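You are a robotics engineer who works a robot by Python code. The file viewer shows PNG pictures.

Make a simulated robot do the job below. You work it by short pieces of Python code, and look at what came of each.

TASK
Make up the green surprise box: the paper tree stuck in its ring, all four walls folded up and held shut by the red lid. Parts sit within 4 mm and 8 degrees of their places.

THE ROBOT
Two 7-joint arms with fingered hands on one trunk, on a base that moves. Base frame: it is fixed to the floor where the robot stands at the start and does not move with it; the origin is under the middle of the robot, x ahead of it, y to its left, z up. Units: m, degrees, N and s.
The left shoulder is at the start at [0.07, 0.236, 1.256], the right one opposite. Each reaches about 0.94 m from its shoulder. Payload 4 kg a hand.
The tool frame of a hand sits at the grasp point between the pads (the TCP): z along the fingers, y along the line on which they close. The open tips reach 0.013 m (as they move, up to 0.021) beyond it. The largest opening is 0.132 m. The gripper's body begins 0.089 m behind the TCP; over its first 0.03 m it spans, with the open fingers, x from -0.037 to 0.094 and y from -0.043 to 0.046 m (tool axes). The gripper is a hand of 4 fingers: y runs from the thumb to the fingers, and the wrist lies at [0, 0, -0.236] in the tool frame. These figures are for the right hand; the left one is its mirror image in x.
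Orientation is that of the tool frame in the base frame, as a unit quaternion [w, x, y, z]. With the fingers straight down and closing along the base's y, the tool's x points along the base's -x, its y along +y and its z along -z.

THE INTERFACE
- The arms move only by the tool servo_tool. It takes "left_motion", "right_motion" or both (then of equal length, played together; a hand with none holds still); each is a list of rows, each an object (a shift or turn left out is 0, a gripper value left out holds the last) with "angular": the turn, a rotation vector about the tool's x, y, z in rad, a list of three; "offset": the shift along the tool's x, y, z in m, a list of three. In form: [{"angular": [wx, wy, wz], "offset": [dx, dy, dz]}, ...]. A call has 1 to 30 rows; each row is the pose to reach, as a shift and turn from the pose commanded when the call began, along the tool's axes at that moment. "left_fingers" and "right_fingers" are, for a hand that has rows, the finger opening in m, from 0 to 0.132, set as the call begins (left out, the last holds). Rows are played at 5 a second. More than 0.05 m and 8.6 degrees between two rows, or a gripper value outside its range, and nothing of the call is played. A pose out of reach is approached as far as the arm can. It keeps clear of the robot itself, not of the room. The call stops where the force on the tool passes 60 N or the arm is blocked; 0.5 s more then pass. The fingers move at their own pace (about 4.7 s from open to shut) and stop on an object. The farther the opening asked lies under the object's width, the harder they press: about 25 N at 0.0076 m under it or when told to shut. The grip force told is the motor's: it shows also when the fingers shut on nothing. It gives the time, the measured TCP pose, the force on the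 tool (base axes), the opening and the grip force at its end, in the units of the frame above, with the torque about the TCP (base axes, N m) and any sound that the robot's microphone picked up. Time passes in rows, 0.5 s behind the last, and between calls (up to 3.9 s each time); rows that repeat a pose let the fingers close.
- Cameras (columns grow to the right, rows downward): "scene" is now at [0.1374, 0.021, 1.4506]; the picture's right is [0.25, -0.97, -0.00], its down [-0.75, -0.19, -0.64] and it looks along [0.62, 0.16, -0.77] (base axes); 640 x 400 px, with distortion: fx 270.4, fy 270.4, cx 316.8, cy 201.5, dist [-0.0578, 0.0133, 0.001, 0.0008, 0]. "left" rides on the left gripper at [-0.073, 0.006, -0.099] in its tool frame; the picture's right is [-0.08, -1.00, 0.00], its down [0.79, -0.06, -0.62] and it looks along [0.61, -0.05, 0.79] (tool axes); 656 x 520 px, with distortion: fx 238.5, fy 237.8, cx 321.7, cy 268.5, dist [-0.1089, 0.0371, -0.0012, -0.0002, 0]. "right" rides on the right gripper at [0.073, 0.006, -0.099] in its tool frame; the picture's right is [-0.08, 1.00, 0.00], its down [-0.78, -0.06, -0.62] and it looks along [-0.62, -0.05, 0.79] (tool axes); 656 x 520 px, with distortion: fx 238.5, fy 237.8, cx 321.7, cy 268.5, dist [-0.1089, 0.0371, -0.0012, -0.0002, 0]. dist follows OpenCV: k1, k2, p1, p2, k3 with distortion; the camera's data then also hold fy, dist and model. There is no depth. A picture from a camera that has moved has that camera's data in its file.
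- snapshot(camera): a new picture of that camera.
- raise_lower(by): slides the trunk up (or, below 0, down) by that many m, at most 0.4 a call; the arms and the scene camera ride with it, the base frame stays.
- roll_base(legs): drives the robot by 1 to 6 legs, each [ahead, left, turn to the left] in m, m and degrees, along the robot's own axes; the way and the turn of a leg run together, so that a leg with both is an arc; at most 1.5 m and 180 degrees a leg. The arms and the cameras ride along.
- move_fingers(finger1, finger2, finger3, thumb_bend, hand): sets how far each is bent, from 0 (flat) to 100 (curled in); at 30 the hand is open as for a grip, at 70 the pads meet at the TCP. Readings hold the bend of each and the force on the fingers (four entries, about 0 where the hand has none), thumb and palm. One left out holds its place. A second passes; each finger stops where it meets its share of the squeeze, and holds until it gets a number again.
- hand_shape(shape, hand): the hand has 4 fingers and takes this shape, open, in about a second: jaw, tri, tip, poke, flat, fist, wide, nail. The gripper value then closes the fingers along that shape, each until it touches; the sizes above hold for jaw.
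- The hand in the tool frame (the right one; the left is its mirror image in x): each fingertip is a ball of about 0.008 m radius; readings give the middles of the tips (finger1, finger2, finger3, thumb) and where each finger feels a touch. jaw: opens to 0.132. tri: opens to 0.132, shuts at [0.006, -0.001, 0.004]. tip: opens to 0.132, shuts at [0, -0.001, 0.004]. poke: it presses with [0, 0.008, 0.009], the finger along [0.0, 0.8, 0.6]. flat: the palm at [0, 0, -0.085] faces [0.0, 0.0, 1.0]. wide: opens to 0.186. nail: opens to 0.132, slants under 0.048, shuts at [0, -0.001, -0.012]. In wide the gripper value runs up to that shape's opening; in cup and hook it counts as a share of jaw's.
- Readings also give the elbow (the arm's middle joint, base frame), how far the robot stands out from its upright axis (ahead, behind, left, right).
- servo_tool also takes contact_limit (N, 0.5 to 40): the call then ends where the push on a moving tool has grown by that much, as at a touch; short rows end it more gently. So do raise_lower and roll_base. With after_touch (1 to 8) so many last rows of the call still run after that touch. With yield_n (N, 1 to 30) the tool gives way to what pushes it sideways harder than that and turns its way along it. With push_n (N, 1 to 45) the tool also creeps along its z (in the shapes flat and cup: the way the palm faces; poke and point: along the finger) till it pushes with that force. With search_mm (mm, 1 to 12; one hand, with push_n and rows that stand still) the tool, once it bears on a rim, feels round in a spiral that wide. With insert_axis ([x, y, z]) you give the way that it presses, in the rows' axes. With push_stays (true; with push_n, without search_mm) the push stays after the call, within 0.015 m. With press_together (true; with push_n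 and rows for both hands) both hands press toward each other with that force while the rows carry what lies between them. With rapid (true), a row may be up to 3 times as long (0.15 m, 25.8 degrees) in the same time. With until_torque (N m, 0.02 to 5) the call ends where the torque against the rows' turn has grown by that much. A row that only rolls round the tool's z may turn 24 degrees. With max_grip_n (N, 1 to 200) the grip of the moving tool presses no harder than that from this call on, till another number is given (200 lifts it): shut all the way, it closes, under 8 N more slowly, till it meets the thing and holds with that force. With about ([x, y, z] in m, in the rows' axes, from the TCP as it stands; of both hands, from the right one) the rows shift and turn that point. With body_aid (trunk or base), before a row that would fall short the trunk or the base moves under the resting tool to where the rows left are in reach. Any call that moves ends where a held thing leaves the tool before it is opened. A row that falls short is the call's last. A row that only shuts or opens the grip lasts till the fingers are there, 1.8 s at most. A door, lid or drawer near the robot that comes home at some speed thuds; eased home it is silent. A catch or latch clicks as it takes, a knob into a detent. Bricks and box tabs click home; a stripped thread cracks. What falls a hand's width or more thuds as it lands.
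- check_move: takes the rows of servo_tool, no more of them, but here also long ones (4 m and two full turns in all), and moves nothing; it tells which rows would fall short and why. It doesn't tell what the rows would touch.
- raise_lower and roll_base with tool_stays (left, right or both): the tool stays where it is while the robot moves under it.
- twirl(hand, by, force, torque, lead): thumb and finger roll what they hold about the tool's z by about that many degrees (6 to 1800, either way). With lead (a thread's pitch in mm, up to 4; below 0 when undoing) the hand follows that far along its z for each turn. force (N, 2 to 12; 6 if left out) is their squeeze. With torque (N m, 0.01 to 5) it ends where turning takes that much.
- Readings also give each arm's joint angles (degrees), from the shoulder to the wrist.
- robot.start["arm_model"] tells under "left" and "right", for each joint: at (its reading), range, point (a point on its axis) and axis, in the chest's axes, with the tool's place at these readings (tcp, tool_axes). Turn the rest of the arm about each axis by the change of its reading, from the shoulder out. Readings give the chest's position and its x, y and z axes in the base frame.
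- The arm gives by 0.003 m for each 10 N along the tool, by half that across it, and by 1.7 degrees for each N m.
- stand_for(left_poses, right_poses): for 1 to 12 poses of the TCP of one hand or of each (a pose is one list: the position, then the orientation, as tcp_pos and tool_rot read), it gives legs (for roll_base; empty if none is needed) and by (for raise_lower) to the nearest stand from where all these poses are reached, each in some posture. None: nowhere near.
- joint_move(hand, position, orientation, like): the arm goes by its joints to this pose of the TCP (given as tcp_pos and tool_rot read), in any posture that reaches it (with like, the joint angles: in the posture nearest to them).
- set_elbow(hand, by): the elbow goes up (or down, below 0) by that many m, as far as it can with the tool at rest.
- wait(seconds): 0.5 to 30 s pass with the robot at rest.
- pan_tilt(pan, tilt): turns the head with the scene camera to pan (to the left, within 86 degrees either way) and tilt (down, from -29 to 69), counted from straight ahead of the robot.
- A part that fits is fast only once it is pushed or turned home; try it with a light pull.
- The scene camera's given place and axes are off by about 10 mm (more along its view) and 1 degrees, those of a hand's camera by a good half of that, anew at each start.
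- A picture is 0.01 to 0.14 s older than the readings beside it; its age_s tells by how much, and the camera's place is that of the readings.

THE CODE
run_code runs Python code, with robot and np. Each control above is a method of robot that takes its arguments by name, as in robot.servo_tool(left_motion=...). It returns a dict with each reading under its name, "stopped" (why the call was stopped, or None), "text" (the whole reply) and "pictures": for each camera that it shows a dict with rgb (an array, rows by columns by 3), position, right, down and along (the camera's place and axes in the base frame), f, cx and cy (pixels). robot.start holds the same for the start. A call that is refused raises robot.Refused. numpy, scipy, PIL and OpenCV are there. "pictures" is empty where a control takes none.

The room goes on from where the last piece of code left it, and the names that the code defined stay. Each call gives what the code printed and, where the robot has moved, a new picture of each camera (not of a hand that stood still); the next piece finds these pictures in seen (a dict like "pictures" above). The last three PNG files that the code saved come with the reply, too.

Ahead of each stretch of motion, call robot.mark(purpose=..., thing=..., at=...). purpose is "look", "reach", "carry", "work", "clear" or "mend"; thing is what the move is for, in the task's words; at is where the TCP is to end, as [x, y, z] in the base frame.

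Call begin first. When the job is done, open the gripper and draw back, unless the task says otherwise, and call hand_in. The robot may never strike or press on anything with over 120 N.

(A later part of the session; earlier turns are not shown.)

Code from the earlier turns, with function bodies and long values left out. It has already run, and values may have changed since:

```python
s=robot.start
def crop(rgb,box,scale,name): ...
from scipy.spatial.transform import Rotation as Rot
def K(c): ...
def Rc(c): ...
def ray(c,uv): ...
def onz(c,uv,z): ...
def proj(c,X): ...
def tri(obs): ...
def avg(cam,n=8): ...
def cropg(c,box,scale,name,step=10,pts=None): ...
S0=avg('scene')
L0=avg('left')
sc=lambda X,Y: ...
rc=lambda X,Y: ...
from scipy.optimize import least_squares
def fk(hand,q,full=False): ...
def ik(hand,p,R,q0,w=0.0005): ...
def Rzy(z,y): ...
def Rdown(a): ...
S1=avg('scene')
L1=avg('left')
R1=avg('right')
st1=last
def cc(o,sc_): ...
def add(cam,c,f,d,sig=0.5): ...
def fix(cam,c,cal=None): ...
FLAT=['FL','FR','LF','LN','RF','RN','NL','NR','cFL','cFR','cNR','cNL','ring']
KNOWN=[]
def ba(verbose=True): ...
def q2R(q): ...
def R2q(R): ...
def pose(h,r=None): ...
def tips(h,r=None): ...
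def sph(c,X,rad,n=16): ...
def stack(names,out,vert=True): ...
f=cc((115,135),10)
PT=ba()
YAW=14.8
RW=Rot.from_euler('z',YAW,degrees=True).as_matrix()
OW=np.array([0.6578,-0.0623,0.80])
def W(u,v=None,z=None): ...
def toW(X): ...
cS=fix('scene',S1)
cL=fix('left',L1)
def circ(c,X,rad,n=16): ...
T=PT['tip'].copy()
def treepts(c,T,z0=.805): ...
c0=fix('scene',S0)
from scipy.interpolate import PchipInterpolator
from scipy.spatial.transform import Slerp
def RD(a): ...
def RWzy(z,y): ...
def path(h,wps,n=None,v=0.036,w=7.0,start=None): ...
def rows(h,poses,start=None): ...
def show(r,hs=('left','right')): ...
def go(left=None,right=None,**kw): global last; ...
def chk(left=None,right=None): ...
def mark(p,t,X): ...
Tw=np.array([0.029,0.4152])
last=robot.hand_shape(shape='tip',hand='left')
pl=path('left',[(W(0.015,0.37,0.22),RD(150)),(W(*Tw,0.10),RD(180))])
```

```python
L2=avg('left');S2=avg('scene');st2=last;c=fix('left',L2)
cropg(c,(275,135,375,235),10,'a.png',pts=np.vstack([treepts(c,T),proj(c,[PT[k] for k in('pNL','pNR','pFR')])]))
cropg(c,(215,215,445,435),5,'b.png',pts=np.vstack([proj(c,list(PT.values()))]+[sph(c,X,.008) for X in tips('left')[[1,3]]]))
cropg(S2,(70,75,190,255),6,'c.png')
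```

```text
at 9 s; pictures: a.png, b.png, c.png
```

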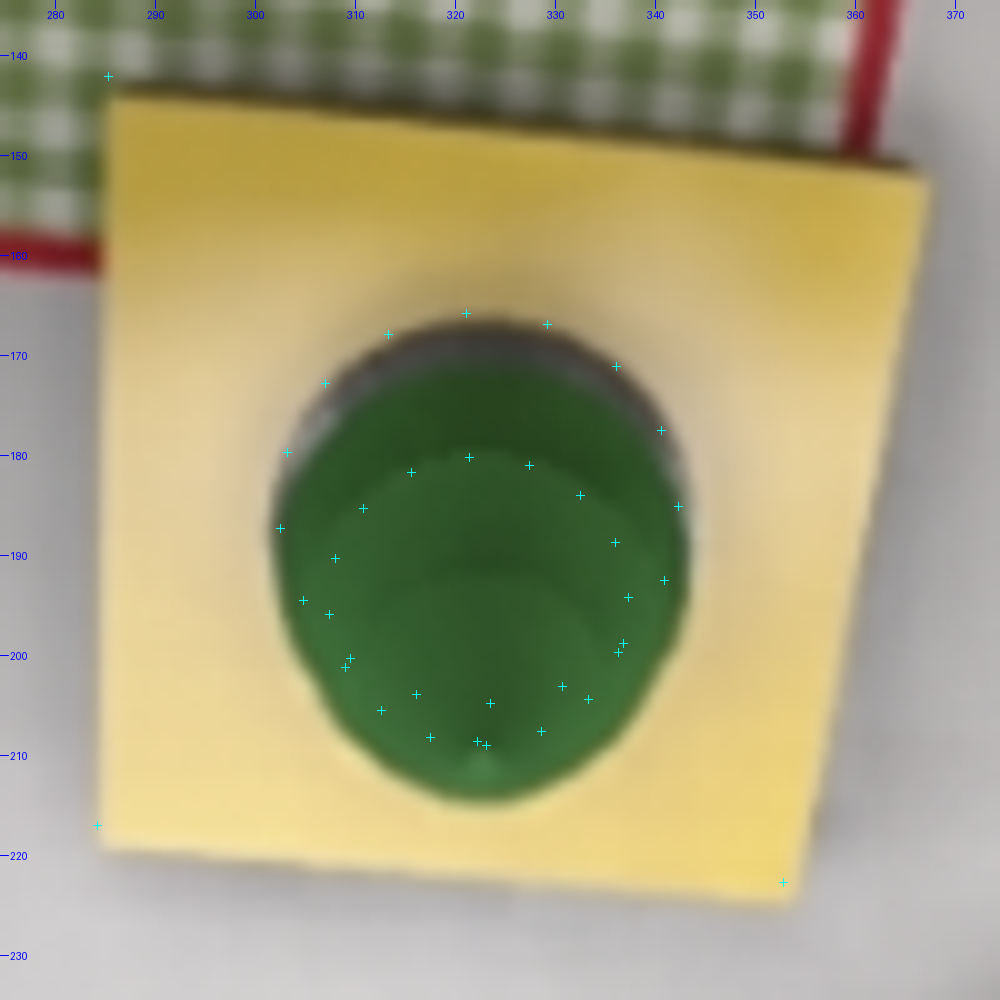

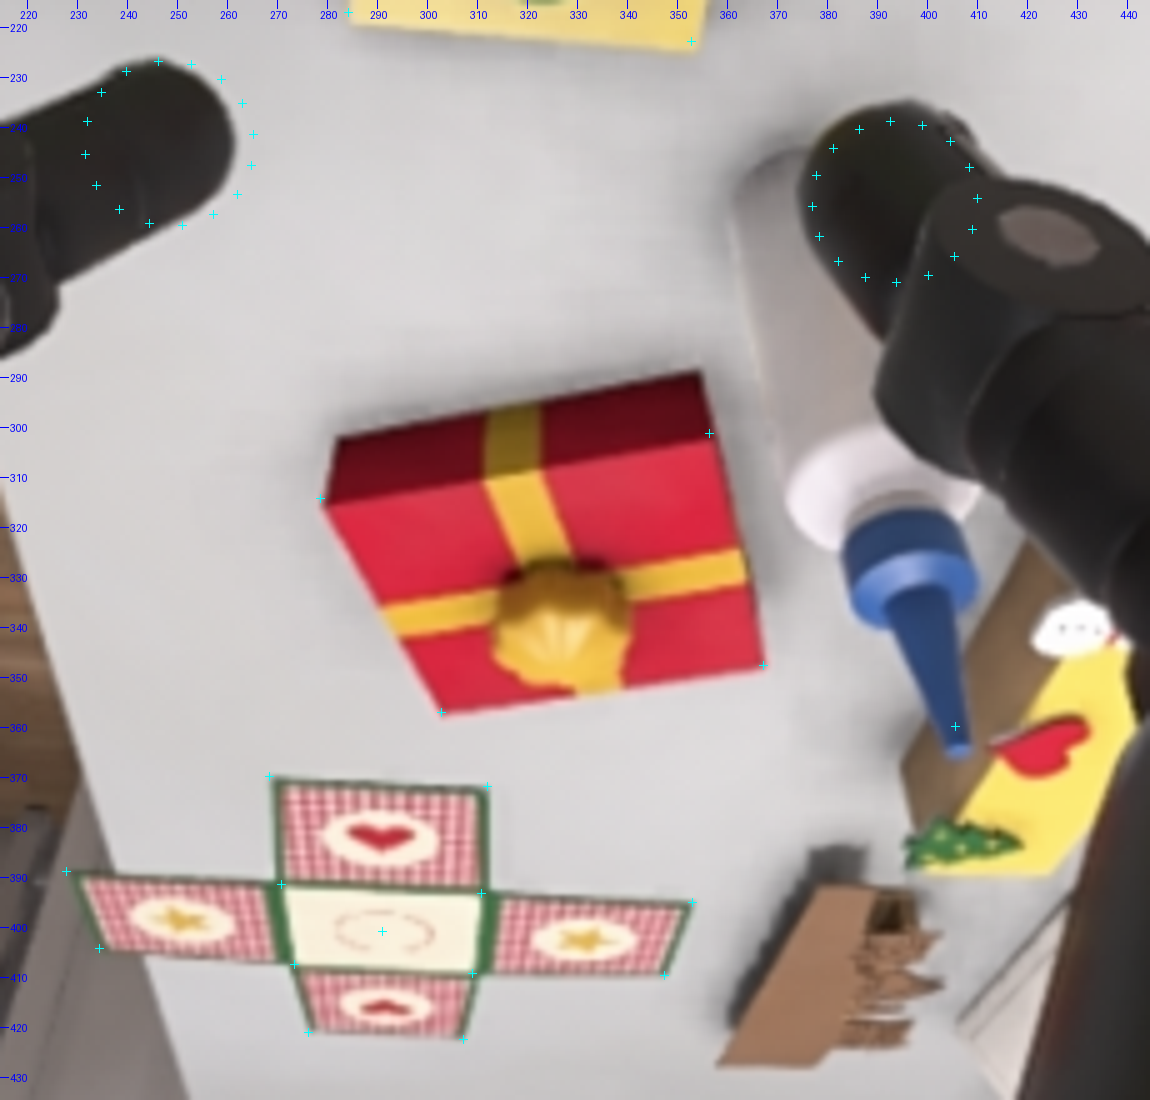

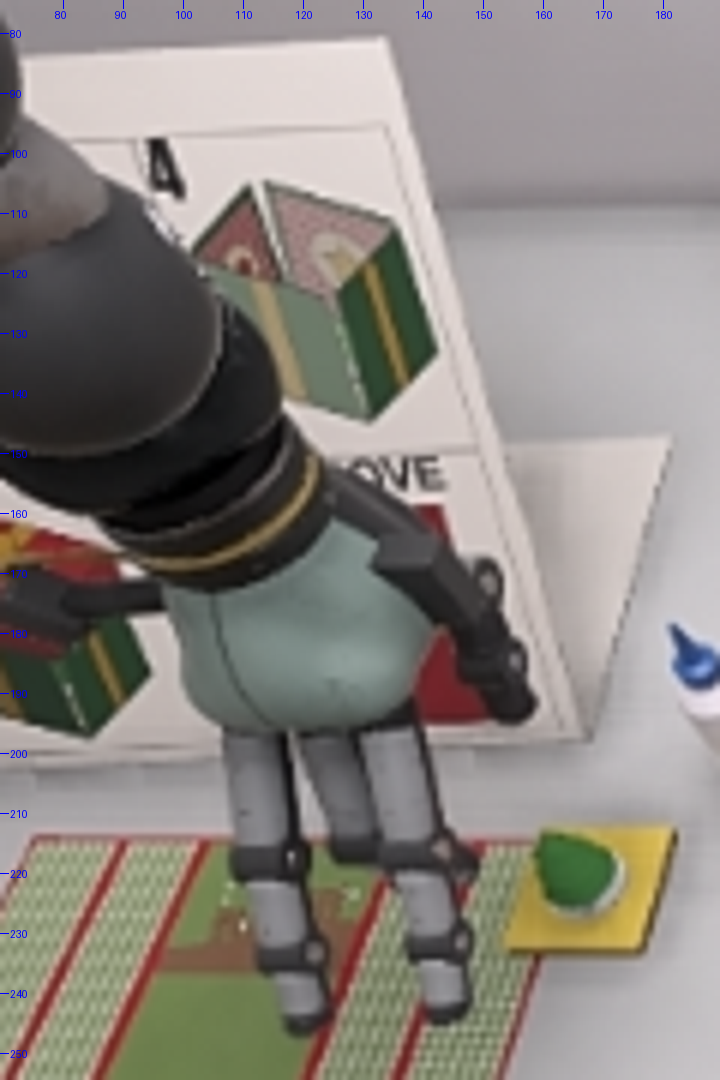

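```python
add('left',L2,cc((275,135),10),dict(pNL=(108,96),pNR=(98,849),pFR=(797,907),tip=(483,766)),.7)
add('left',L2,cc((215,215),5),dict(lNL=(322,505),lFL=(715,437),lFR=(767,668),lNR=(441,716),LN=(270,776),LF=(489,788),NL=(68,872),NR=(101,950),FL=(696,903),FR=(667,977),RN=(309,1034),RF=(463,1040),cNL=(282,886),cFL=(481,894),ring=(384,933)),.7)
PT=ba(False)
for k in('tip','ring','pNL','pNR','pFR','lNL','lFL','lFR','lNR'): print(k,toW(PT[k]).round(4))
def ontool(c,h,uv,x,r=None):
    p,R=pose(h,r);o,d=ray(c,uv);o=R.T@(o-p);d=R.T@d;return o+d*(x-o[0])/d[0]
c=fix('left',L2)
for n,uv in dict(fPIP=(138,303),fDIP=(200,247),tPIP=(500,321),tDIP=(424,261)).items(): print(n,ontool(c,'left',uv,-.011).round(4))
c1=fix('left',L1)
for n,uv,x in (('fPIP',(72,243),-.034),('fDIP',(119,194),-.034),('tPIP',(500,322),-.011),('tDIP',(487,267),-.011)): print(n,ontool(c1,'left',uv,x,st1).round(4))
print(toW(onz(c,(322.7,166.3),.805)),toW(onz(c,(301.6,187),.809)),toW(onz(c,(343.7,189),.809)))
```

```text
scene [4.8 9.8 5.2] [0.32 1.59 0.03]
left [ 2.3  6.3 13.3] [ 0.65 -0.2   0.09]
right [ -1.7   0.9 -12.4] [-0.08 -0.18 -0.44]
tip [0.0294 0.4143 0.0514]
ring [0.0006 0.0002 0.0001]
pNL [-0.0003  0.4451  0.0062]
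pNR [-0.0016  0.385   0.0076]
pFR [0.0589 0.3837 0.0073]
lNL [-0.0083  0.2747  0.0204]
lFL [0.0736 0.3031 0.0209]
lFR [0.1015 0.2215 0.0214]
lNR [0.0202 0.1935 0.0216]
fPIP [-0.011   0.0538 -0.0474]
fDIP [-0.011   0.0477 -0.016 ]
tPIP [-0.011  -0.0571 -0.047 ]
tDIP [-0.011  -0.0421 -0.016 ]
fPIP [-0.034   0.0542 -0.0527]
fDIP [-0.034   0.0638 -0.0245]
tPIP [-0.011  -0.0567 -0.0486]
tDIP [-0.011  -0.0695 -0.0191]
[0.0279788  0.43083267 0.005     ] [0.01255367 0.41471838 0.009     ] [0.04581555 0.41565124 0.009     ]
at 9 s; pictures: none, as the robot has not moved
```

```python
G=W(0.0282,0.4147,0.028)
mark('reach','paper tree',G)
go(left=path('left',[(G,RD(180))],n=6),left_fingers=0.044)
go(left=[pose('left')]*6,left_fingers=0.0,max_grip_n=5)
print(last['left_fingertips'],last['left_bend'])
```

```text
t 10.5 stopped: None
  >> left joints allow a turn about the tool's z of: [130.0, -220.0]
left W [0.029  0.4156 0.0279] z [-0.002 -0.004 -1.   ] y [-1.    -0.001  0.002] F [-0.7, -1.2, 0.0] open 0.0428 grip 0.0 ff [0.1, 0.0, 0.0, 0.1, 0.0, 0.1] q [97.1, 61.8, -121.9, 107.5, -64.4, -4.1, -45.5]
    left joints allow a turn about the tool's z of [130.0, -220.0]
t 13.1 stopped: None
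  >> left joints allow a turn about the tool's z of: [130.0, -220.0]
left W [0.0292 0.4155 0.0284] z [-0.002  0.006 -1.   ] y [-1.     0.     0.002] F [2.5, 0.6, 1.1] open 0.0239 grip 4.7 ff [0.1, 3.2, 0.0, 0.1, 5.3, 0.1] q [97.2, 61.5, -121.9, 107.7, -64.7, -4.5, -45.0]
    left_mean force [1.13, 0.65, 0.76]
    left_touch [None, [0.0006, 0.0118, 0.0083], None, [0.0012, -0.0149, 0.0071]]
    left joints allow a turn about the tool's z of [130.0, -220.0]
[[-0.0223, 0.0835, 0.0017], [0.0004, 0.0176, 0.0044], [0.0233, 0.0839, 0.0014], [-0.0008, -0.0205, 0.0041]] [22.0, 64.0, 21.0, 63.0]
at 13 s; pictures: scene, left
```

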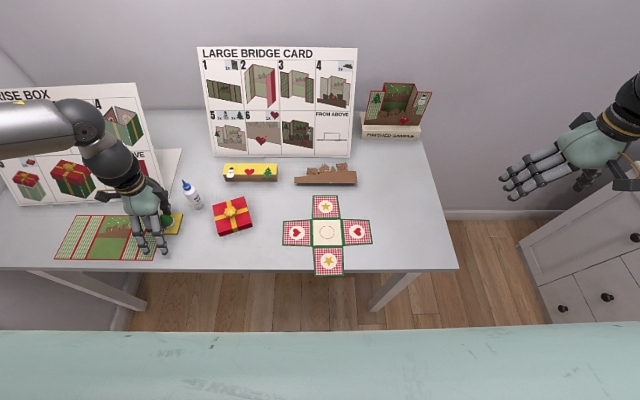

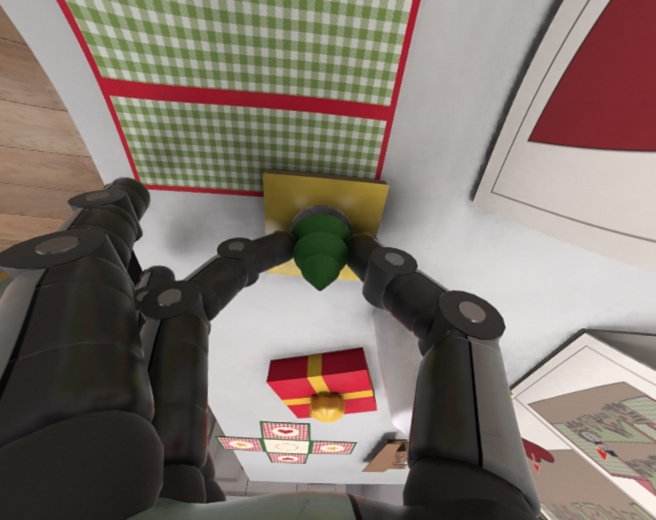

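```python
L3=avg('left');st3=last
p,R=pose('left')
mark('carry','paper tree',W(0,0,0.023))
go(left=[(p+[0,0,z],RD(180)) for z in (.002,.006,.012,.022,.036,.05,.058)])
L4=avg('left');st4=last
cropg(L3,(270,185,380,300),7,'t1.png');cropg(L4,(270,185,380,300),7,'t2.png');stack(['t1.png','t2.png'],'a.png',False)
```

```text
t 14.9 stopped: None
  >> left joints allow a turn about the tool's z of: [130.0, -210.0]
left W [0.0289 0.4152 0.0859] z [-0.002 -0.004 -1.   ] y [-1.     0.     0.002] F [-0.7, -0.3, 1.1] open 0.024 grip 5.6 ff [0.1, 3.8, 0.0, 0.0, 3.9, 0.1] q [103.4, 64.4, -118.3, 111.4, -72.7, -0.3, -43.7]
    left_touch [None, [0.0012, 0.0118, 0.0061], None, [0.0, -0.014, 0.0063]]
    left joints allow a turn about the tool's z of [130.0, -210.0]
at 15 s; pictures: scene, left, a.png
```

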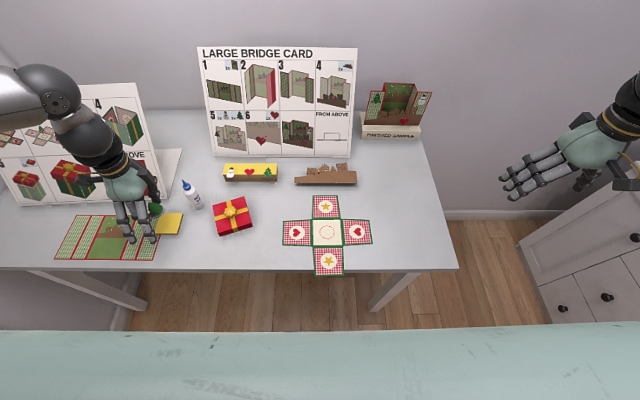

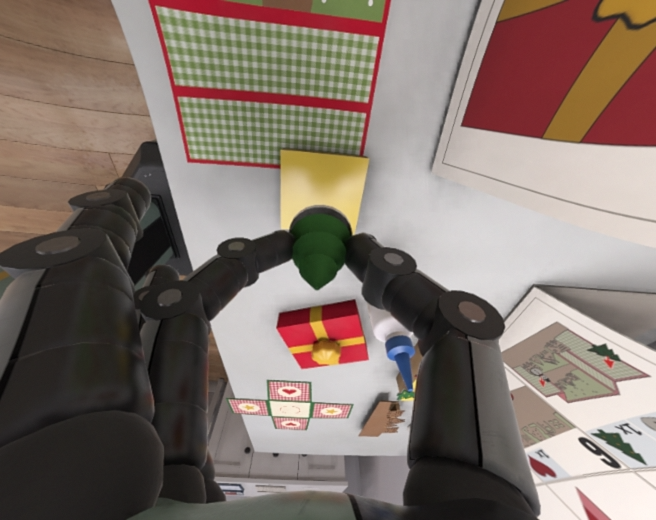

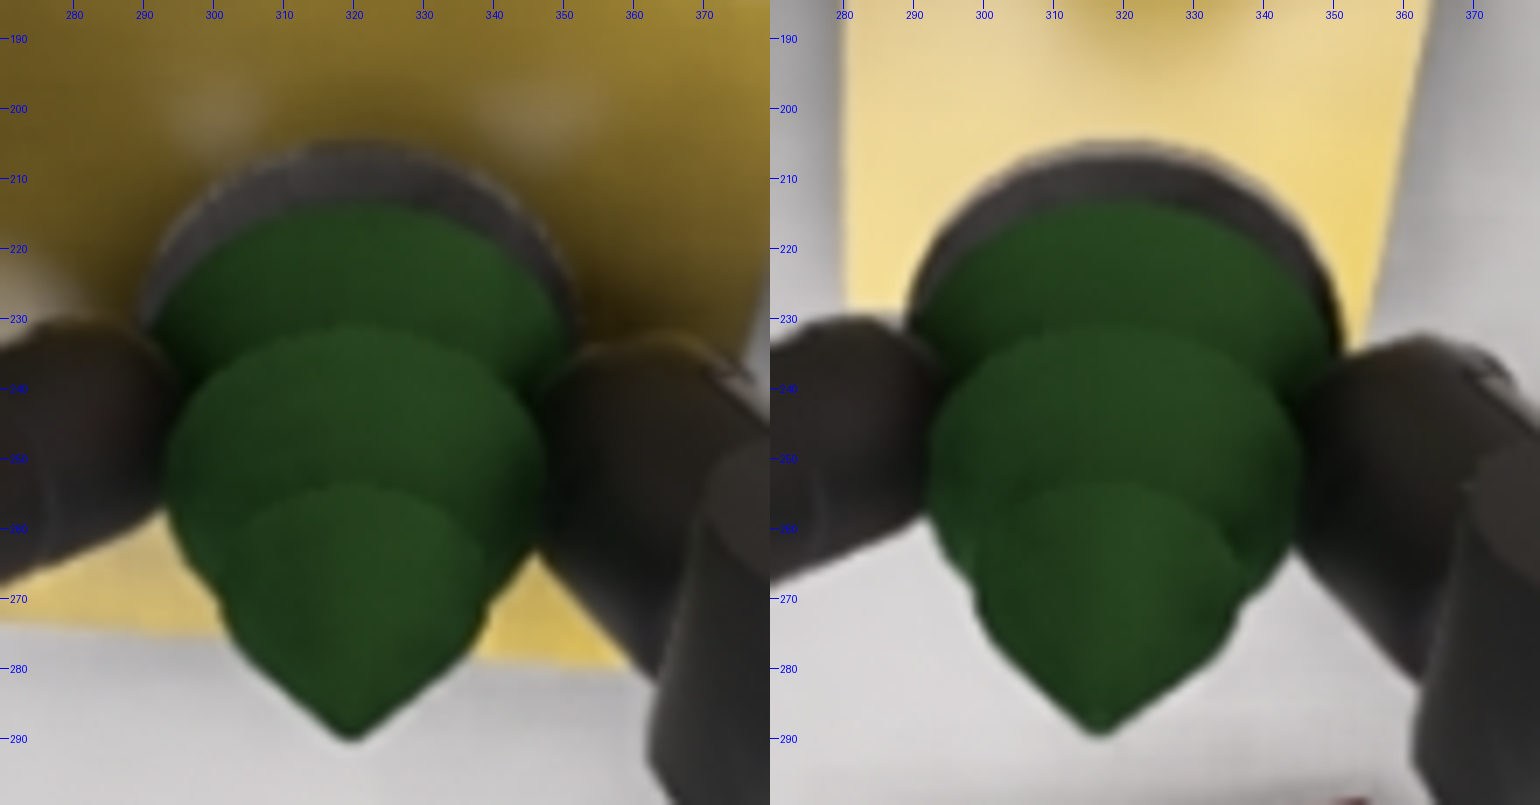

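```python
def intool(c,h,uv,z,r=None):
    p,R=pose(h,r);o,d=ray(c,uv);o=R.T@(o-p);d=R.T@d;return o+d*(z-o[2])/d[2]
def fitc(P,rad=None):
    P=np.array(P)[:,:2]
    r=least_squares(lambda x:np.linalg.norm(P-x[:2],axis=1)-(rad or x[2]),np.r_[P.mean(0),.016]);return r.x
c=fix('left',L4);f=cc((270,185),7)
pp=[(908,300),(918,262),(950,208),(1000,168),(1060,145),(1120,139),(1190,152),(1250,184),(1300,230),(1330,280),(1345,330)]
print('disc',fitc([intool(c,'left',f(x-770,y),.0222) for x,y in pp]),'tip',intool(c,'left',f(1099-770,730),-.0245))
c=fix('left',L3);print('tip before',intool(c,'left',f(351,733),-.0245,st3))
p3,R3=pose('left',st3);print('pad-based',R3.T@(W(0.0294,0.4145,0.006)-p3))
pl=path('left',[(W(-0.02,0.385,0.115),RD(178)),(W(-0.035,0.28,0.12),RD(158)),(W(-0.015,0.10,0.10),RD(112)),(W(0,0.001,0.05),RD(90))],n=17)
chk(left=pl)
go(left=pl)
```

```text
disc [ 0.00346859 -0.00274383  0.01729701] tip [ 0.0018653  -0.00182697 -0.0245    ]
tip before [-0.00134719 -0.00152578 -0.0245    ]
pad-based [ 0.00115717 -0.00023379  0.02239305]
every row is in reach
left fingertips at the last pose, as now bent (base frame): [[0.658, 0.024, 0.848], [0.652, -0.044, 0.846], [0.613, 0.012, 0.849], [0.662, -0.081, 0.847]]
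t 18.9 stopped: None
  >> left joints allow a turn about the tool's z of: [110.0, -260.0]
left W [-0.0017  0.0028  0.0497] z [ 0.  0. -1.] y [-0.  1.  0.] F [-0.2, -0.8, 0.1] open 0.024 grip 4.8 ff [0.0, 3.8, 0.0, 0.0, 4.0, 0.0] q [96.5, 0.6, -114.3, 98.6, -65.0, 2.6, -82.1]
    left_touch [None, [0.0015, 0.0139, 0.0059], None, [0.0016, -0.0132, 0.0058]]
    left joints allow a turn about the tool's z of [110.0, -260.0]
at 19 s; pictures: scene, left
```

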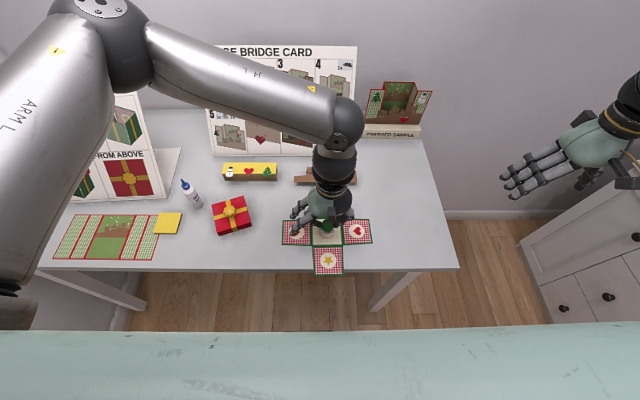

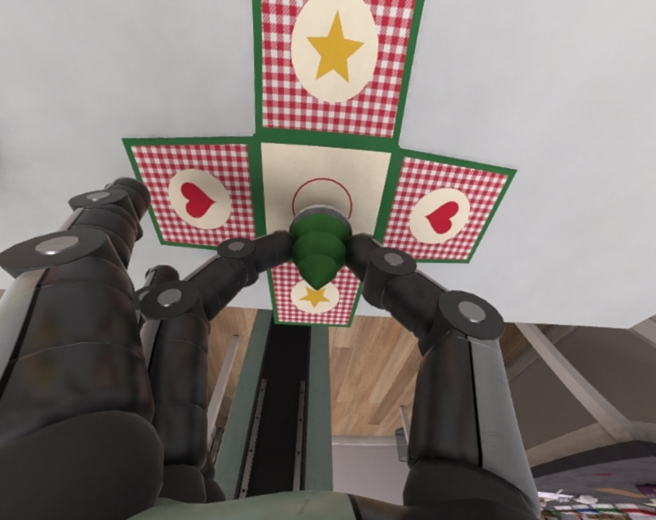

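```python
L5=avg('left');S5=avg('scene');R5=avg('right');st5=last
p,R=pose('left');tb=p+R@np.array([0.0015,-0.001,0.0222]);tt=p+R@np.array([0.0015,-0.001,-0.0245]);print(toW(tb))
def pp_(c): return np.vstack([circ(c,tb,.016),proj(c,tt),proj(c,[PT[k] for k in FLAT])])
c=fix('left',L5);cropg(c,(110,120,530,335),3.5,'a.png',step=20,pts=pp_(c))
c=fix('scene',S5);cropg(c,(300,205,360,255),14,'t1.png',pts=pp_(c))
c=fix('right',R5);cropg(c,(586,105,656,192),8,'t2.png',pts=pp_(c));stack(['t1.png','t2.png'],'b.png',False)
c=fix('left',L5);cropg(c,(250,130,410,300),6,'c.png',pts=pp_(c))
```

```text
[-0.00323253  0.00183628  0.0275    ]
at 19 s; pictures: a.png, b.png, c.png
```

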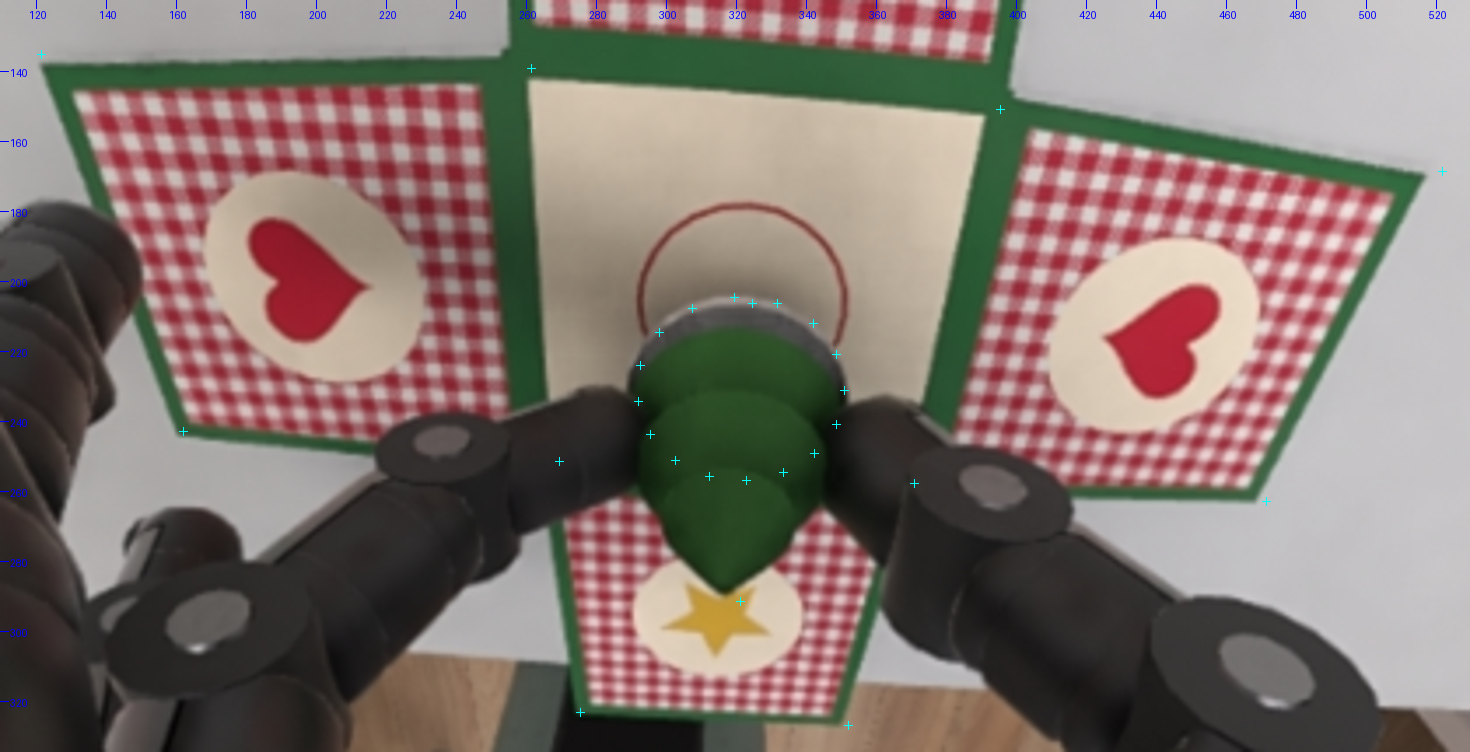

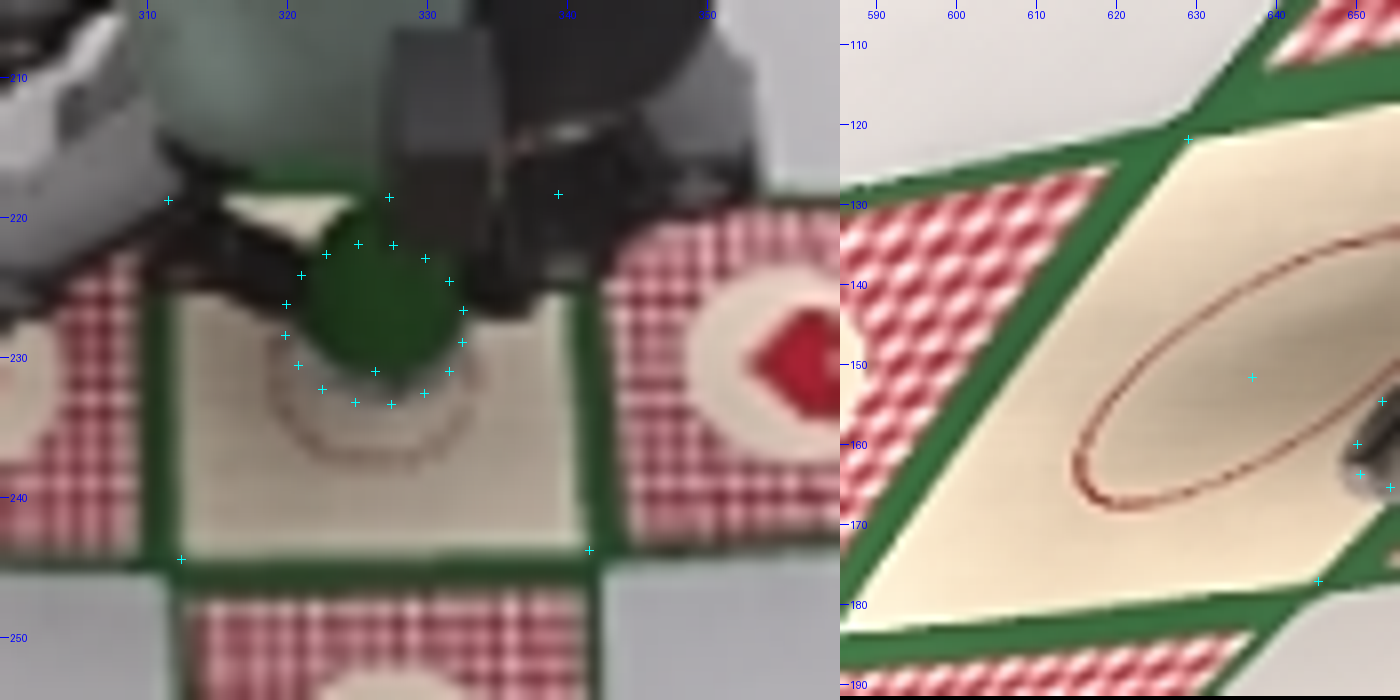

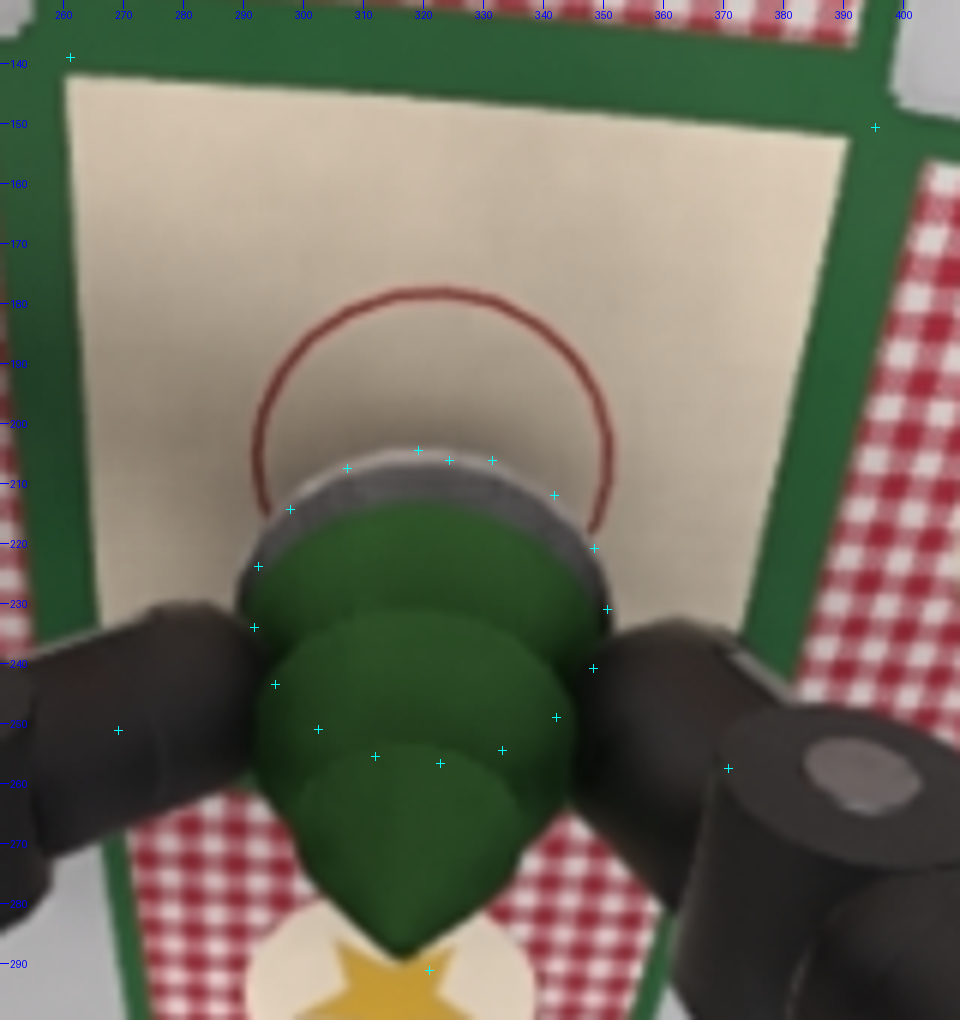

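```python
for c,r in((L0,s),(L1,st1),(L2,st2),(L3,st3),(L4,st4),(L5,st5)):
    p,R=pose('left',r);print((R.T@(np.array(c['position'])-p)).round(4),(R.T@c['right']).round(4),(R.T@c['along']).round(4), (R.T@(np.array(r['pictures']['left']['position'])-p)).round(4) if r['pictures'] else None)
print(robot.snapshot(camera='left').keys())
print(last['pictures'].keys(), seen['left']['position'],L5['position'])
for r in (st1,st2,st3,st4,st5):
    P_,R_=fk('left',r['left_joint angles']);C=np.array(r['chest axes']).T
    print((toW(np.array(r['chest position'])+C@P_)-toW(r['left_tcp_pos'])).round(4),r['chest position'],r['robot x, y, heading'])
```

```text
[-0.0735  0.007  -0.0982] [-0.0753 -0.9972  0.0028] [ 0.615  -0.0443  0.7873] [-0.0735  0.007  -0.0982]
[-0.0754  0.0056 -0.1   ] [-0.0763 -0.997  -0.0009] [ 0.6175 -0.0479  0.7852] None
[-0.0762  0.0065 -0.1001] [-0.0771 -0.997   0.0016] [ 0.6152 -0.0464  0.787 ] None
[-0.0753  0.0054 -0.0979] [-0.0788 -0.997   0.0011] [ 0.6147 -0.0476  0.7873] None
[-0.0743  0.0041 -0.1005] [-0.0782 -0.9969 -0.0004] [ 0.6146 -0.0485  0.7874] None
[-0.0738  0.0068 -0.0986] [-0.0786 -0.997  -0.0018] [ 0.6129 -0.0499  0.7886] None
dict_keys(['stopped', 'text', 'taken', 'pictures'])
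dict_keys([]) [ 0.725  -0.0346  0.9483] [ 0.725  -0.0346  0.9483]
[-0.003  -0.0004  0.0016] [0.2301, -0.1186, 1.2554] [0.2236, -0.1168, 14.4]
[-0.0021  0.0006  0.0006] [0.2304, -0.1179, 1.2557] [0.2236, -0.1168, 14.4]
[-0.0042 -0.0006  0.    ] [0.2291, -0.1183, 1.2581] [0.2237, -0.1168, 14.4]
[-0.0038  0.0009  0.0008] [0.2287, -0.1184, 1.258] [0.2237, -0.1168, 14.4]
[-0.0036 -0.0013  0.0023] [0.2301, -0.12, 1.2562] [0.2236, -0.1168, 14.4]
at 19 s; pictures: none, as the robot has not moved
```

```python
CT={'left':(np.array([-0.0745,0.0059,-0.0992]),Rc(dict(right=[-0.0775,-0.997,0.0004],along=[0.615,-0.0474,0.7871],down=np.cross([0.615,-0.0474,0.7871],[-0.0775,-0.997,0.0004])))),
    'right':(np.array([0.074,0.0059,-0.0992]),Rc(dict(right=[-0.0775,0.997,0.0],along=[-0.615,-0.0474,0.7871],down=np.cross([-0.615,-0.0474,0.7871],[-0.0775,0.997,0.0]))))}
def camtool(h,c,p=np.zeros(3),R=np.eye(3)):
    d=dict(c);d['position']=p+R@CT[h][0];d['right'],d['down'],d['along']=(R@CT[h][1]).T;return fix(h,d)
def campose(h):
    c=robot.snapshot(camera=h)['pictures'][h];R=Rc(c)@CT[h][1].T;return np.array(c['position'])-R@CT[h][0],R
def fitpose(obs,p0,R0):
    # obs: list of (cam, model pts, pixels)
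    def f(x):
        R=R0@Rot.from_rotvec(x[3:]).as_matrix()
        return np.concatenate([(proj(c,x[:3]+np.array(M)@R.T)-np.array(uv)).ravel() for c,M,uv in obs])
    r=least_squares(f,np.r_[p0,0,0,0],x_scale=.01);return r.x[:3],R0@Rot.from_rotvec(r.x[3:]).as_matrix(),r.fun.round(1)
ct=camtool('left',L5);f=cc((110,120),3.5)
M=[(.035,.1153,0),(-.035,.1153,0),(.035,-.1153,0),(-.035,-.1153,0),(-.1153,.035,0),(-.1153,-.035,0),(.0365,.0365,0),(.0365,-.0365,0)]
uv=[f(*a) for a in[(39,65),(178,436),(1426,175),(1257,502),(576,717),(842,724),(528,79),(986,115)]]
pb,Rb,e=fitpose([(ct,M,uv)],[0,0,.05],np.diag([-1,1,-1.]));print(pb.round(4),Rb.round(3),e)
f=cc((250,130),6)
print('ring',fitc([onz(ct,f(*a),pb[2]) for a in[(266,512),(258,455),(275,385),(330,322),(432,293),(530,322),(590,385),(608,455),(594,525)]]))
f=cc((270,185),7)
print('disc',fitc([onz(ct,f(x-770,y),.0224) for x,y in pp[1:-2]],.017),'tip',onz(ct,f(1099-770,730),-.0245))
print(toW(campose('left')[0]),toW(pose('left')[0]))
```

```text
[-0.0013 -0.0016  0.0496] [[-1.     0.001 -0.002]
 [ 0.001  1.    -0.002]
 [ 0.002 -0.002 -1.   ]] [ 0.1  0.1 -0.1  0.4 -0.2  0.2 -0.4  0.2  0.7 -0.8 -0.   0.8 -0.3 -0.5  0.3 -0.3]
ring [-0.0013077  -0.0014744   0.01849196]
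disc [ 0.0025552  -0.00046595  0.016     ] tip [ 0.00051907  0.00016707 -0.0245    ]
[-0.00218922  0.00339428  0.04892154] [-0.00173285  0.00283676  0.0497    ]
at 19 s; pictures: none, as the robot has not moved
```

```python
def rel(h,offs,**kw):
    global last
    last=robot.servo_tool(**{h+'_motion':[dict(offset=[float(x) for x in o]) for o in offs]},**kw);show(last,[h]);return last
mark('carry','paper tree',W(0.0015,0.002,0.022))
rel('left',[(-.002,-.0006,.006),(-.0032,-.001,.014),(-.0032,-.001,.021),(-.0032,-.001,.0255)])
mark('work','paper tree',W(0.0015,0.002,0.022))
rel('left',[(0,0,0)]*8,push_n=6,max_grip_n=6)
print(last['left_fingertips'])
L6=avg('left');S6=avg('scene');R6=avg('right');st6=last
cropg(L6,(240,150,400,310),5,'t1.png');cropg(R6,(586,105,656,192),9,'t2.png');stack(['t1.png','t2.png'],'a.png',False)
```

```text
t 20.7 stopped: None
  >> left joints allow a turn about the tool's z of: [110.0, -260.0]
left W [0.0031 0.0011 0.023 ] z [ 0.002 -0.    -1.   ] y [-0.002  1.    -0.   ] F [0.3, 0.2, 0.5] open 0.024 grip 4.9 ff [0.0, 3.7, 0.0, 0.0, 3.9, 0.1] q [93.9, -0.3, -116.3, 95.6, -63.3, 1.0, -83.9]
    left_touch [None, [0.0008, 0.0127, 0.0061], None, [0.0009, -0.0137, 0.006]]
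    left joints allow a turn about the tool's z of [110.0, -260.0]
t 22.5 stopped: None
  >> left joints allow a turn about the tool's z of: [100.0, -260.0]
left W [0.0032 0.0006 0.0219] z [ 0.002 -0.    -1.   ] y [-0.  1. -0.] F [-0.5, 0.0, 5.3] open 0.0227 grip 4.8 ff [0.0, 6.3, 0.0, 0.0, 5.6, 0.0] q [93.5, -0.4, -116.6, 95.2, -63.1, 0.8, -84.2]
    left_mean force [0.0, 0.44, 4.69]
    left_touch [None, [0.001, 0.012, 0.0067], None, [0.0012, -0.0143, 0.0066]]
    left joints allow a turn about the tool's z of [100.0, -260.0]
[[-0.024, 0.0838, 0.0009], [0.0004, 0.0176, 0.0044], [0.0233, 0.0825, 0.0007], [0.0002, -0.0205, 0.0043]]
at 23 s; pictures: scene, left, a.png
```

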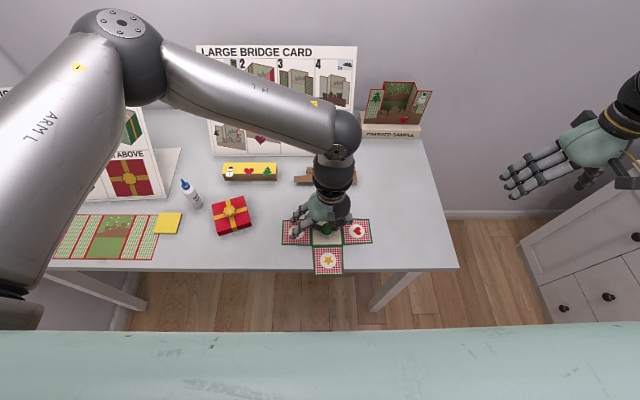

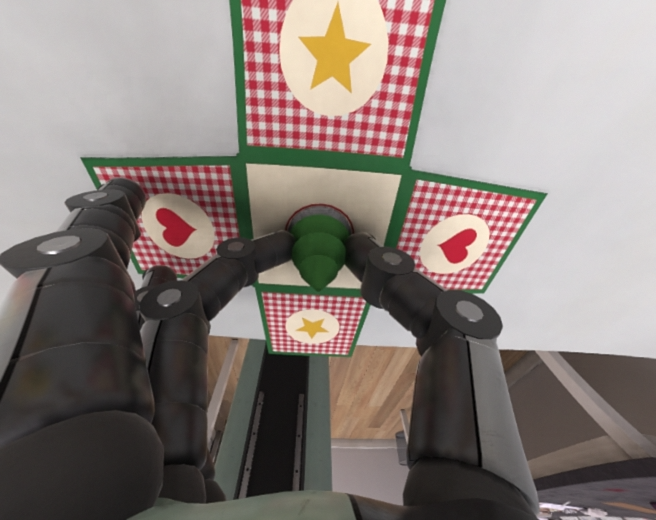

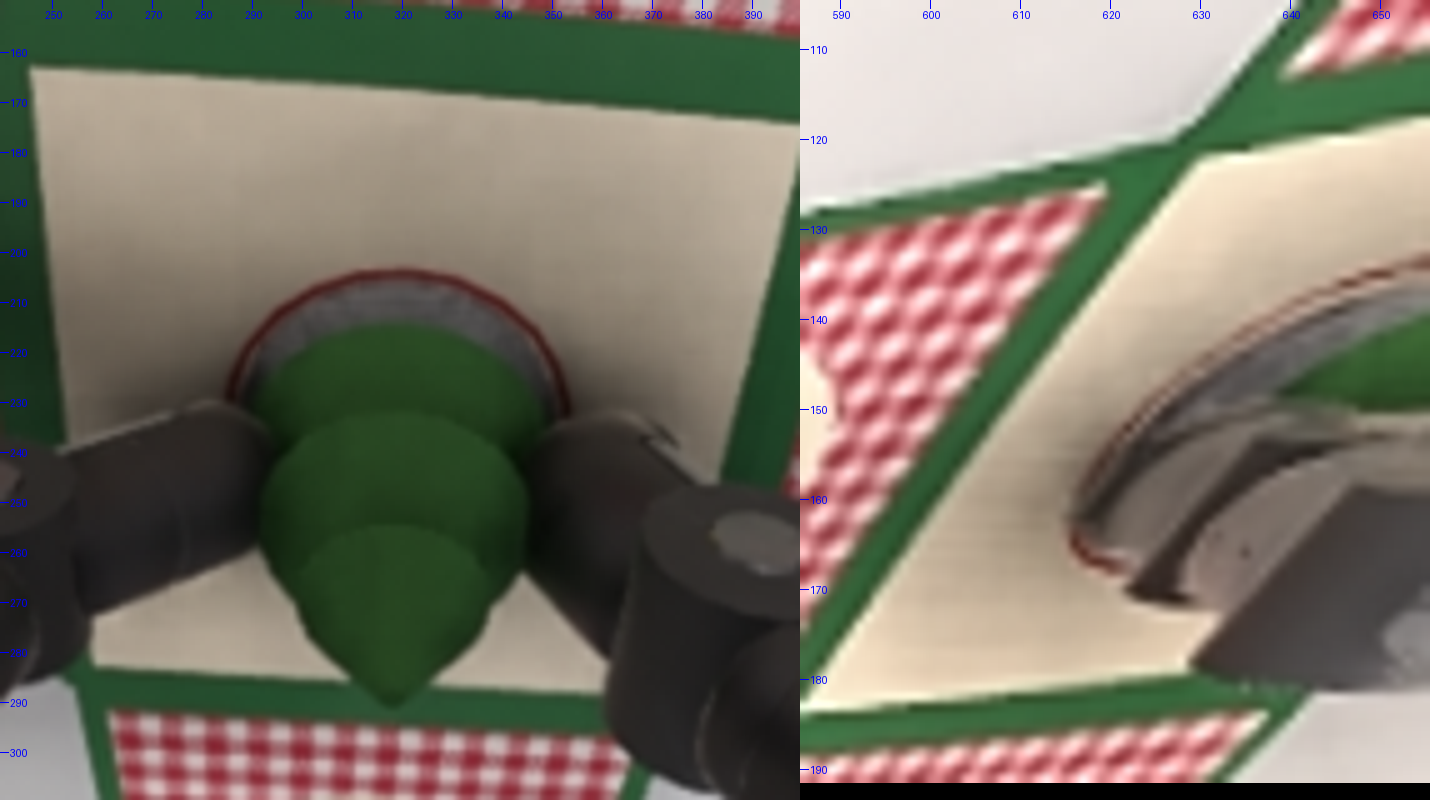

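```python
mark('work','paper tree',W(0.003,0.001,0.027))
rel('left',[(0,0,-.002),(0,0,-.0045),(0,0,-.0065)])
L7=avg('left');R7=avg('right')
def diff(a,b): return np.clip(128+(a['rgb'].astype(int)-b['rgb']),0,255).astype(np.uint8)
cropg(diff(L7,L6),(60,0,580,380),1.8,'t1.png',step=50);cropg(diff(R7,R6),(520,80,656,240),4.3,'t2.png');stack(['t1.png','t2.png'],'a.png',False)
```

```text
t 23.6 stopped: None
  >> left joints allow a turn about the tool's z of: [110.0, -260.0]
left W [0.003  0.0003 0.0249] z [ 0.002 -0.    -1.   ] y [-0.  1. -0.] F [-0.2, -0.1, 0.1] open 0.021 grip 5.6 ff [0.0, 4.8, 0.0, 0.0, 4.9, 0.0] q [93.9, -0.2, -116.3, 95.7, -63.3, 1.0, -83.9]
    left_touch [None, [0.0013, 0.0135, 0.0059], None, [0.0012, -0.0132, 0.0059]]
    left joints allow a turn about the tool's z of [110.0, -260.0]
at 24 s; pictures: scene, left, a.png
```

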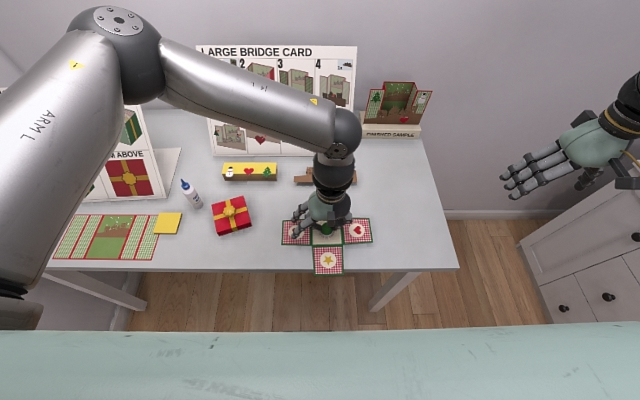

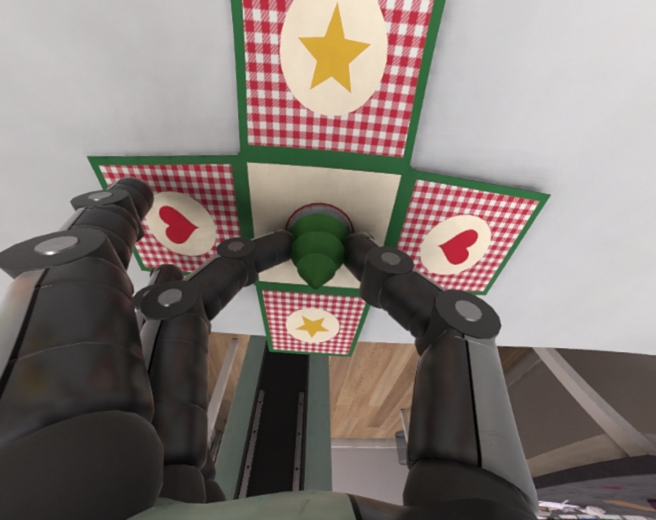

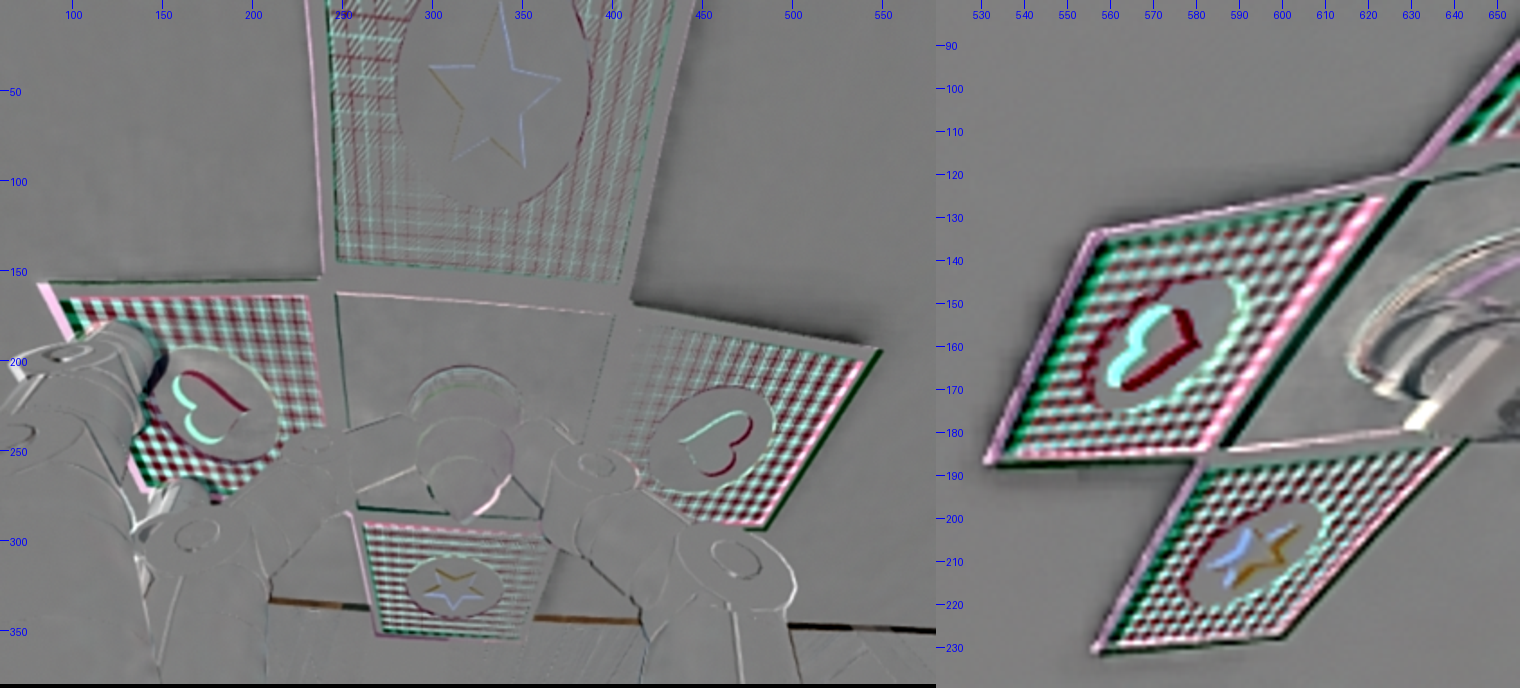

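```python
mark('carry','green surprise box',W(-0.025,0.0005,0.0225))
rel('left',[(.004,0,0),(.012,0,0),(.021,0,0),(.027,0,.001),(.028,0,.0035)])
rel('left',[(0,0,0)]*3,push_n=3,push_stays=True)
mark('reach','first wall',W(-0.125,0,-0.02))
last=robot.hand_shape(shape='poke',hand='right');print(last['right_fingertips'],last['right_bend']);show(last)
Sx=avg('scene',4);cropg(Sx,(490,100,640,215),7,'a.png')
```

```text
t 25.0 stopped: None
  >> left joints allow a turn about the tool's z of: [110.0, -260.0]
left W [-0.0271  0.0004  0.022 ] z [ 0.002 -0.    -1.   ] y [-0.  1. -0.] F [-1.1, 0.0, 1.5] open 0.0211 grip 6.0 ff [0.0, 5.4, 0.0, 0.1, 5.6, 0.1] q [93.2, -0.2, -115.7, 100.6, -64.0, -1.8, -79.5]
    left_touch [None, [0.0002, 0.0122, 0.007], None, [0.0007, -0.0132, 0.0052]]
    left joints allow a turn about the tool's z of [110.0, -260.0]
t 26.0 stopped: None
  >> left joints allow a turn about the tool's z of: [110.0, -260.0]
left W [-0.0266  0.0004  0.0216] z [ 0.002 -0.    -1.   ] y [-0.  1. -0.] F [-0.2, -0.3, 4.1] open 0.0217 grip 5.8 ff [0.0, 6.3, 0.0, 0.0, 6.3, 0.1] q [93.2, -0.2, -115.8, 100.4, -63.9, -1.8, -79.7]
    left_mean force [-0.4, -0.1, 1.94]
    left_still pressing with 3
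    left_touch [None, [0.0005, 0.0133, 0.0067], None, [0.0006, -0.014, 0.0061]]
    left joints allow a turn about the tool's z of [110.0, -260.0]
[[0.0234, 0.0097, -0.0321], [-0.0002, 0.0126, -0.0282], [-0.0229, 0.0104, -0.0317], [0.0001, 0.0004, 0.0033]] [81.0, 77.0, 81.0, 87.0]
t 27.6 stopped: None
left W [-0.0266  0.0004  0.0216] z [ 0.002 -0.    -1.   ] y [-0.  1. -0.] F [0.6, 1.9, 3.6] open 0.0216 grip 5.9 ff [0.1, 6.2, 0.0, 0.0, 6.2, 0.0] q [93.2, -0.2, -115.8, 100.4, -63.9, -1.7, -79.7]
    left_still pressing with 3
    left_touch [None, [0.0007, 0.0129, 0.0068], None, [0.0008, -0.0142, 0.0061]]
right W [-0.0182 -0.4177  0.2264] z [-0.002  0.    -1.   ] y [0.012 1.    0.   ] F [0.9, 0.2, 0.0] open 0.0 grip 0.0 ff [0.1, 0.0, 0.1, 0.0, 0.0, 0.0] q [-14.0, 123.5, 3.3, 114.8, -63.9, 23.8, 35.6]
at 28 s; pictures: scene, right, left, a.png
```

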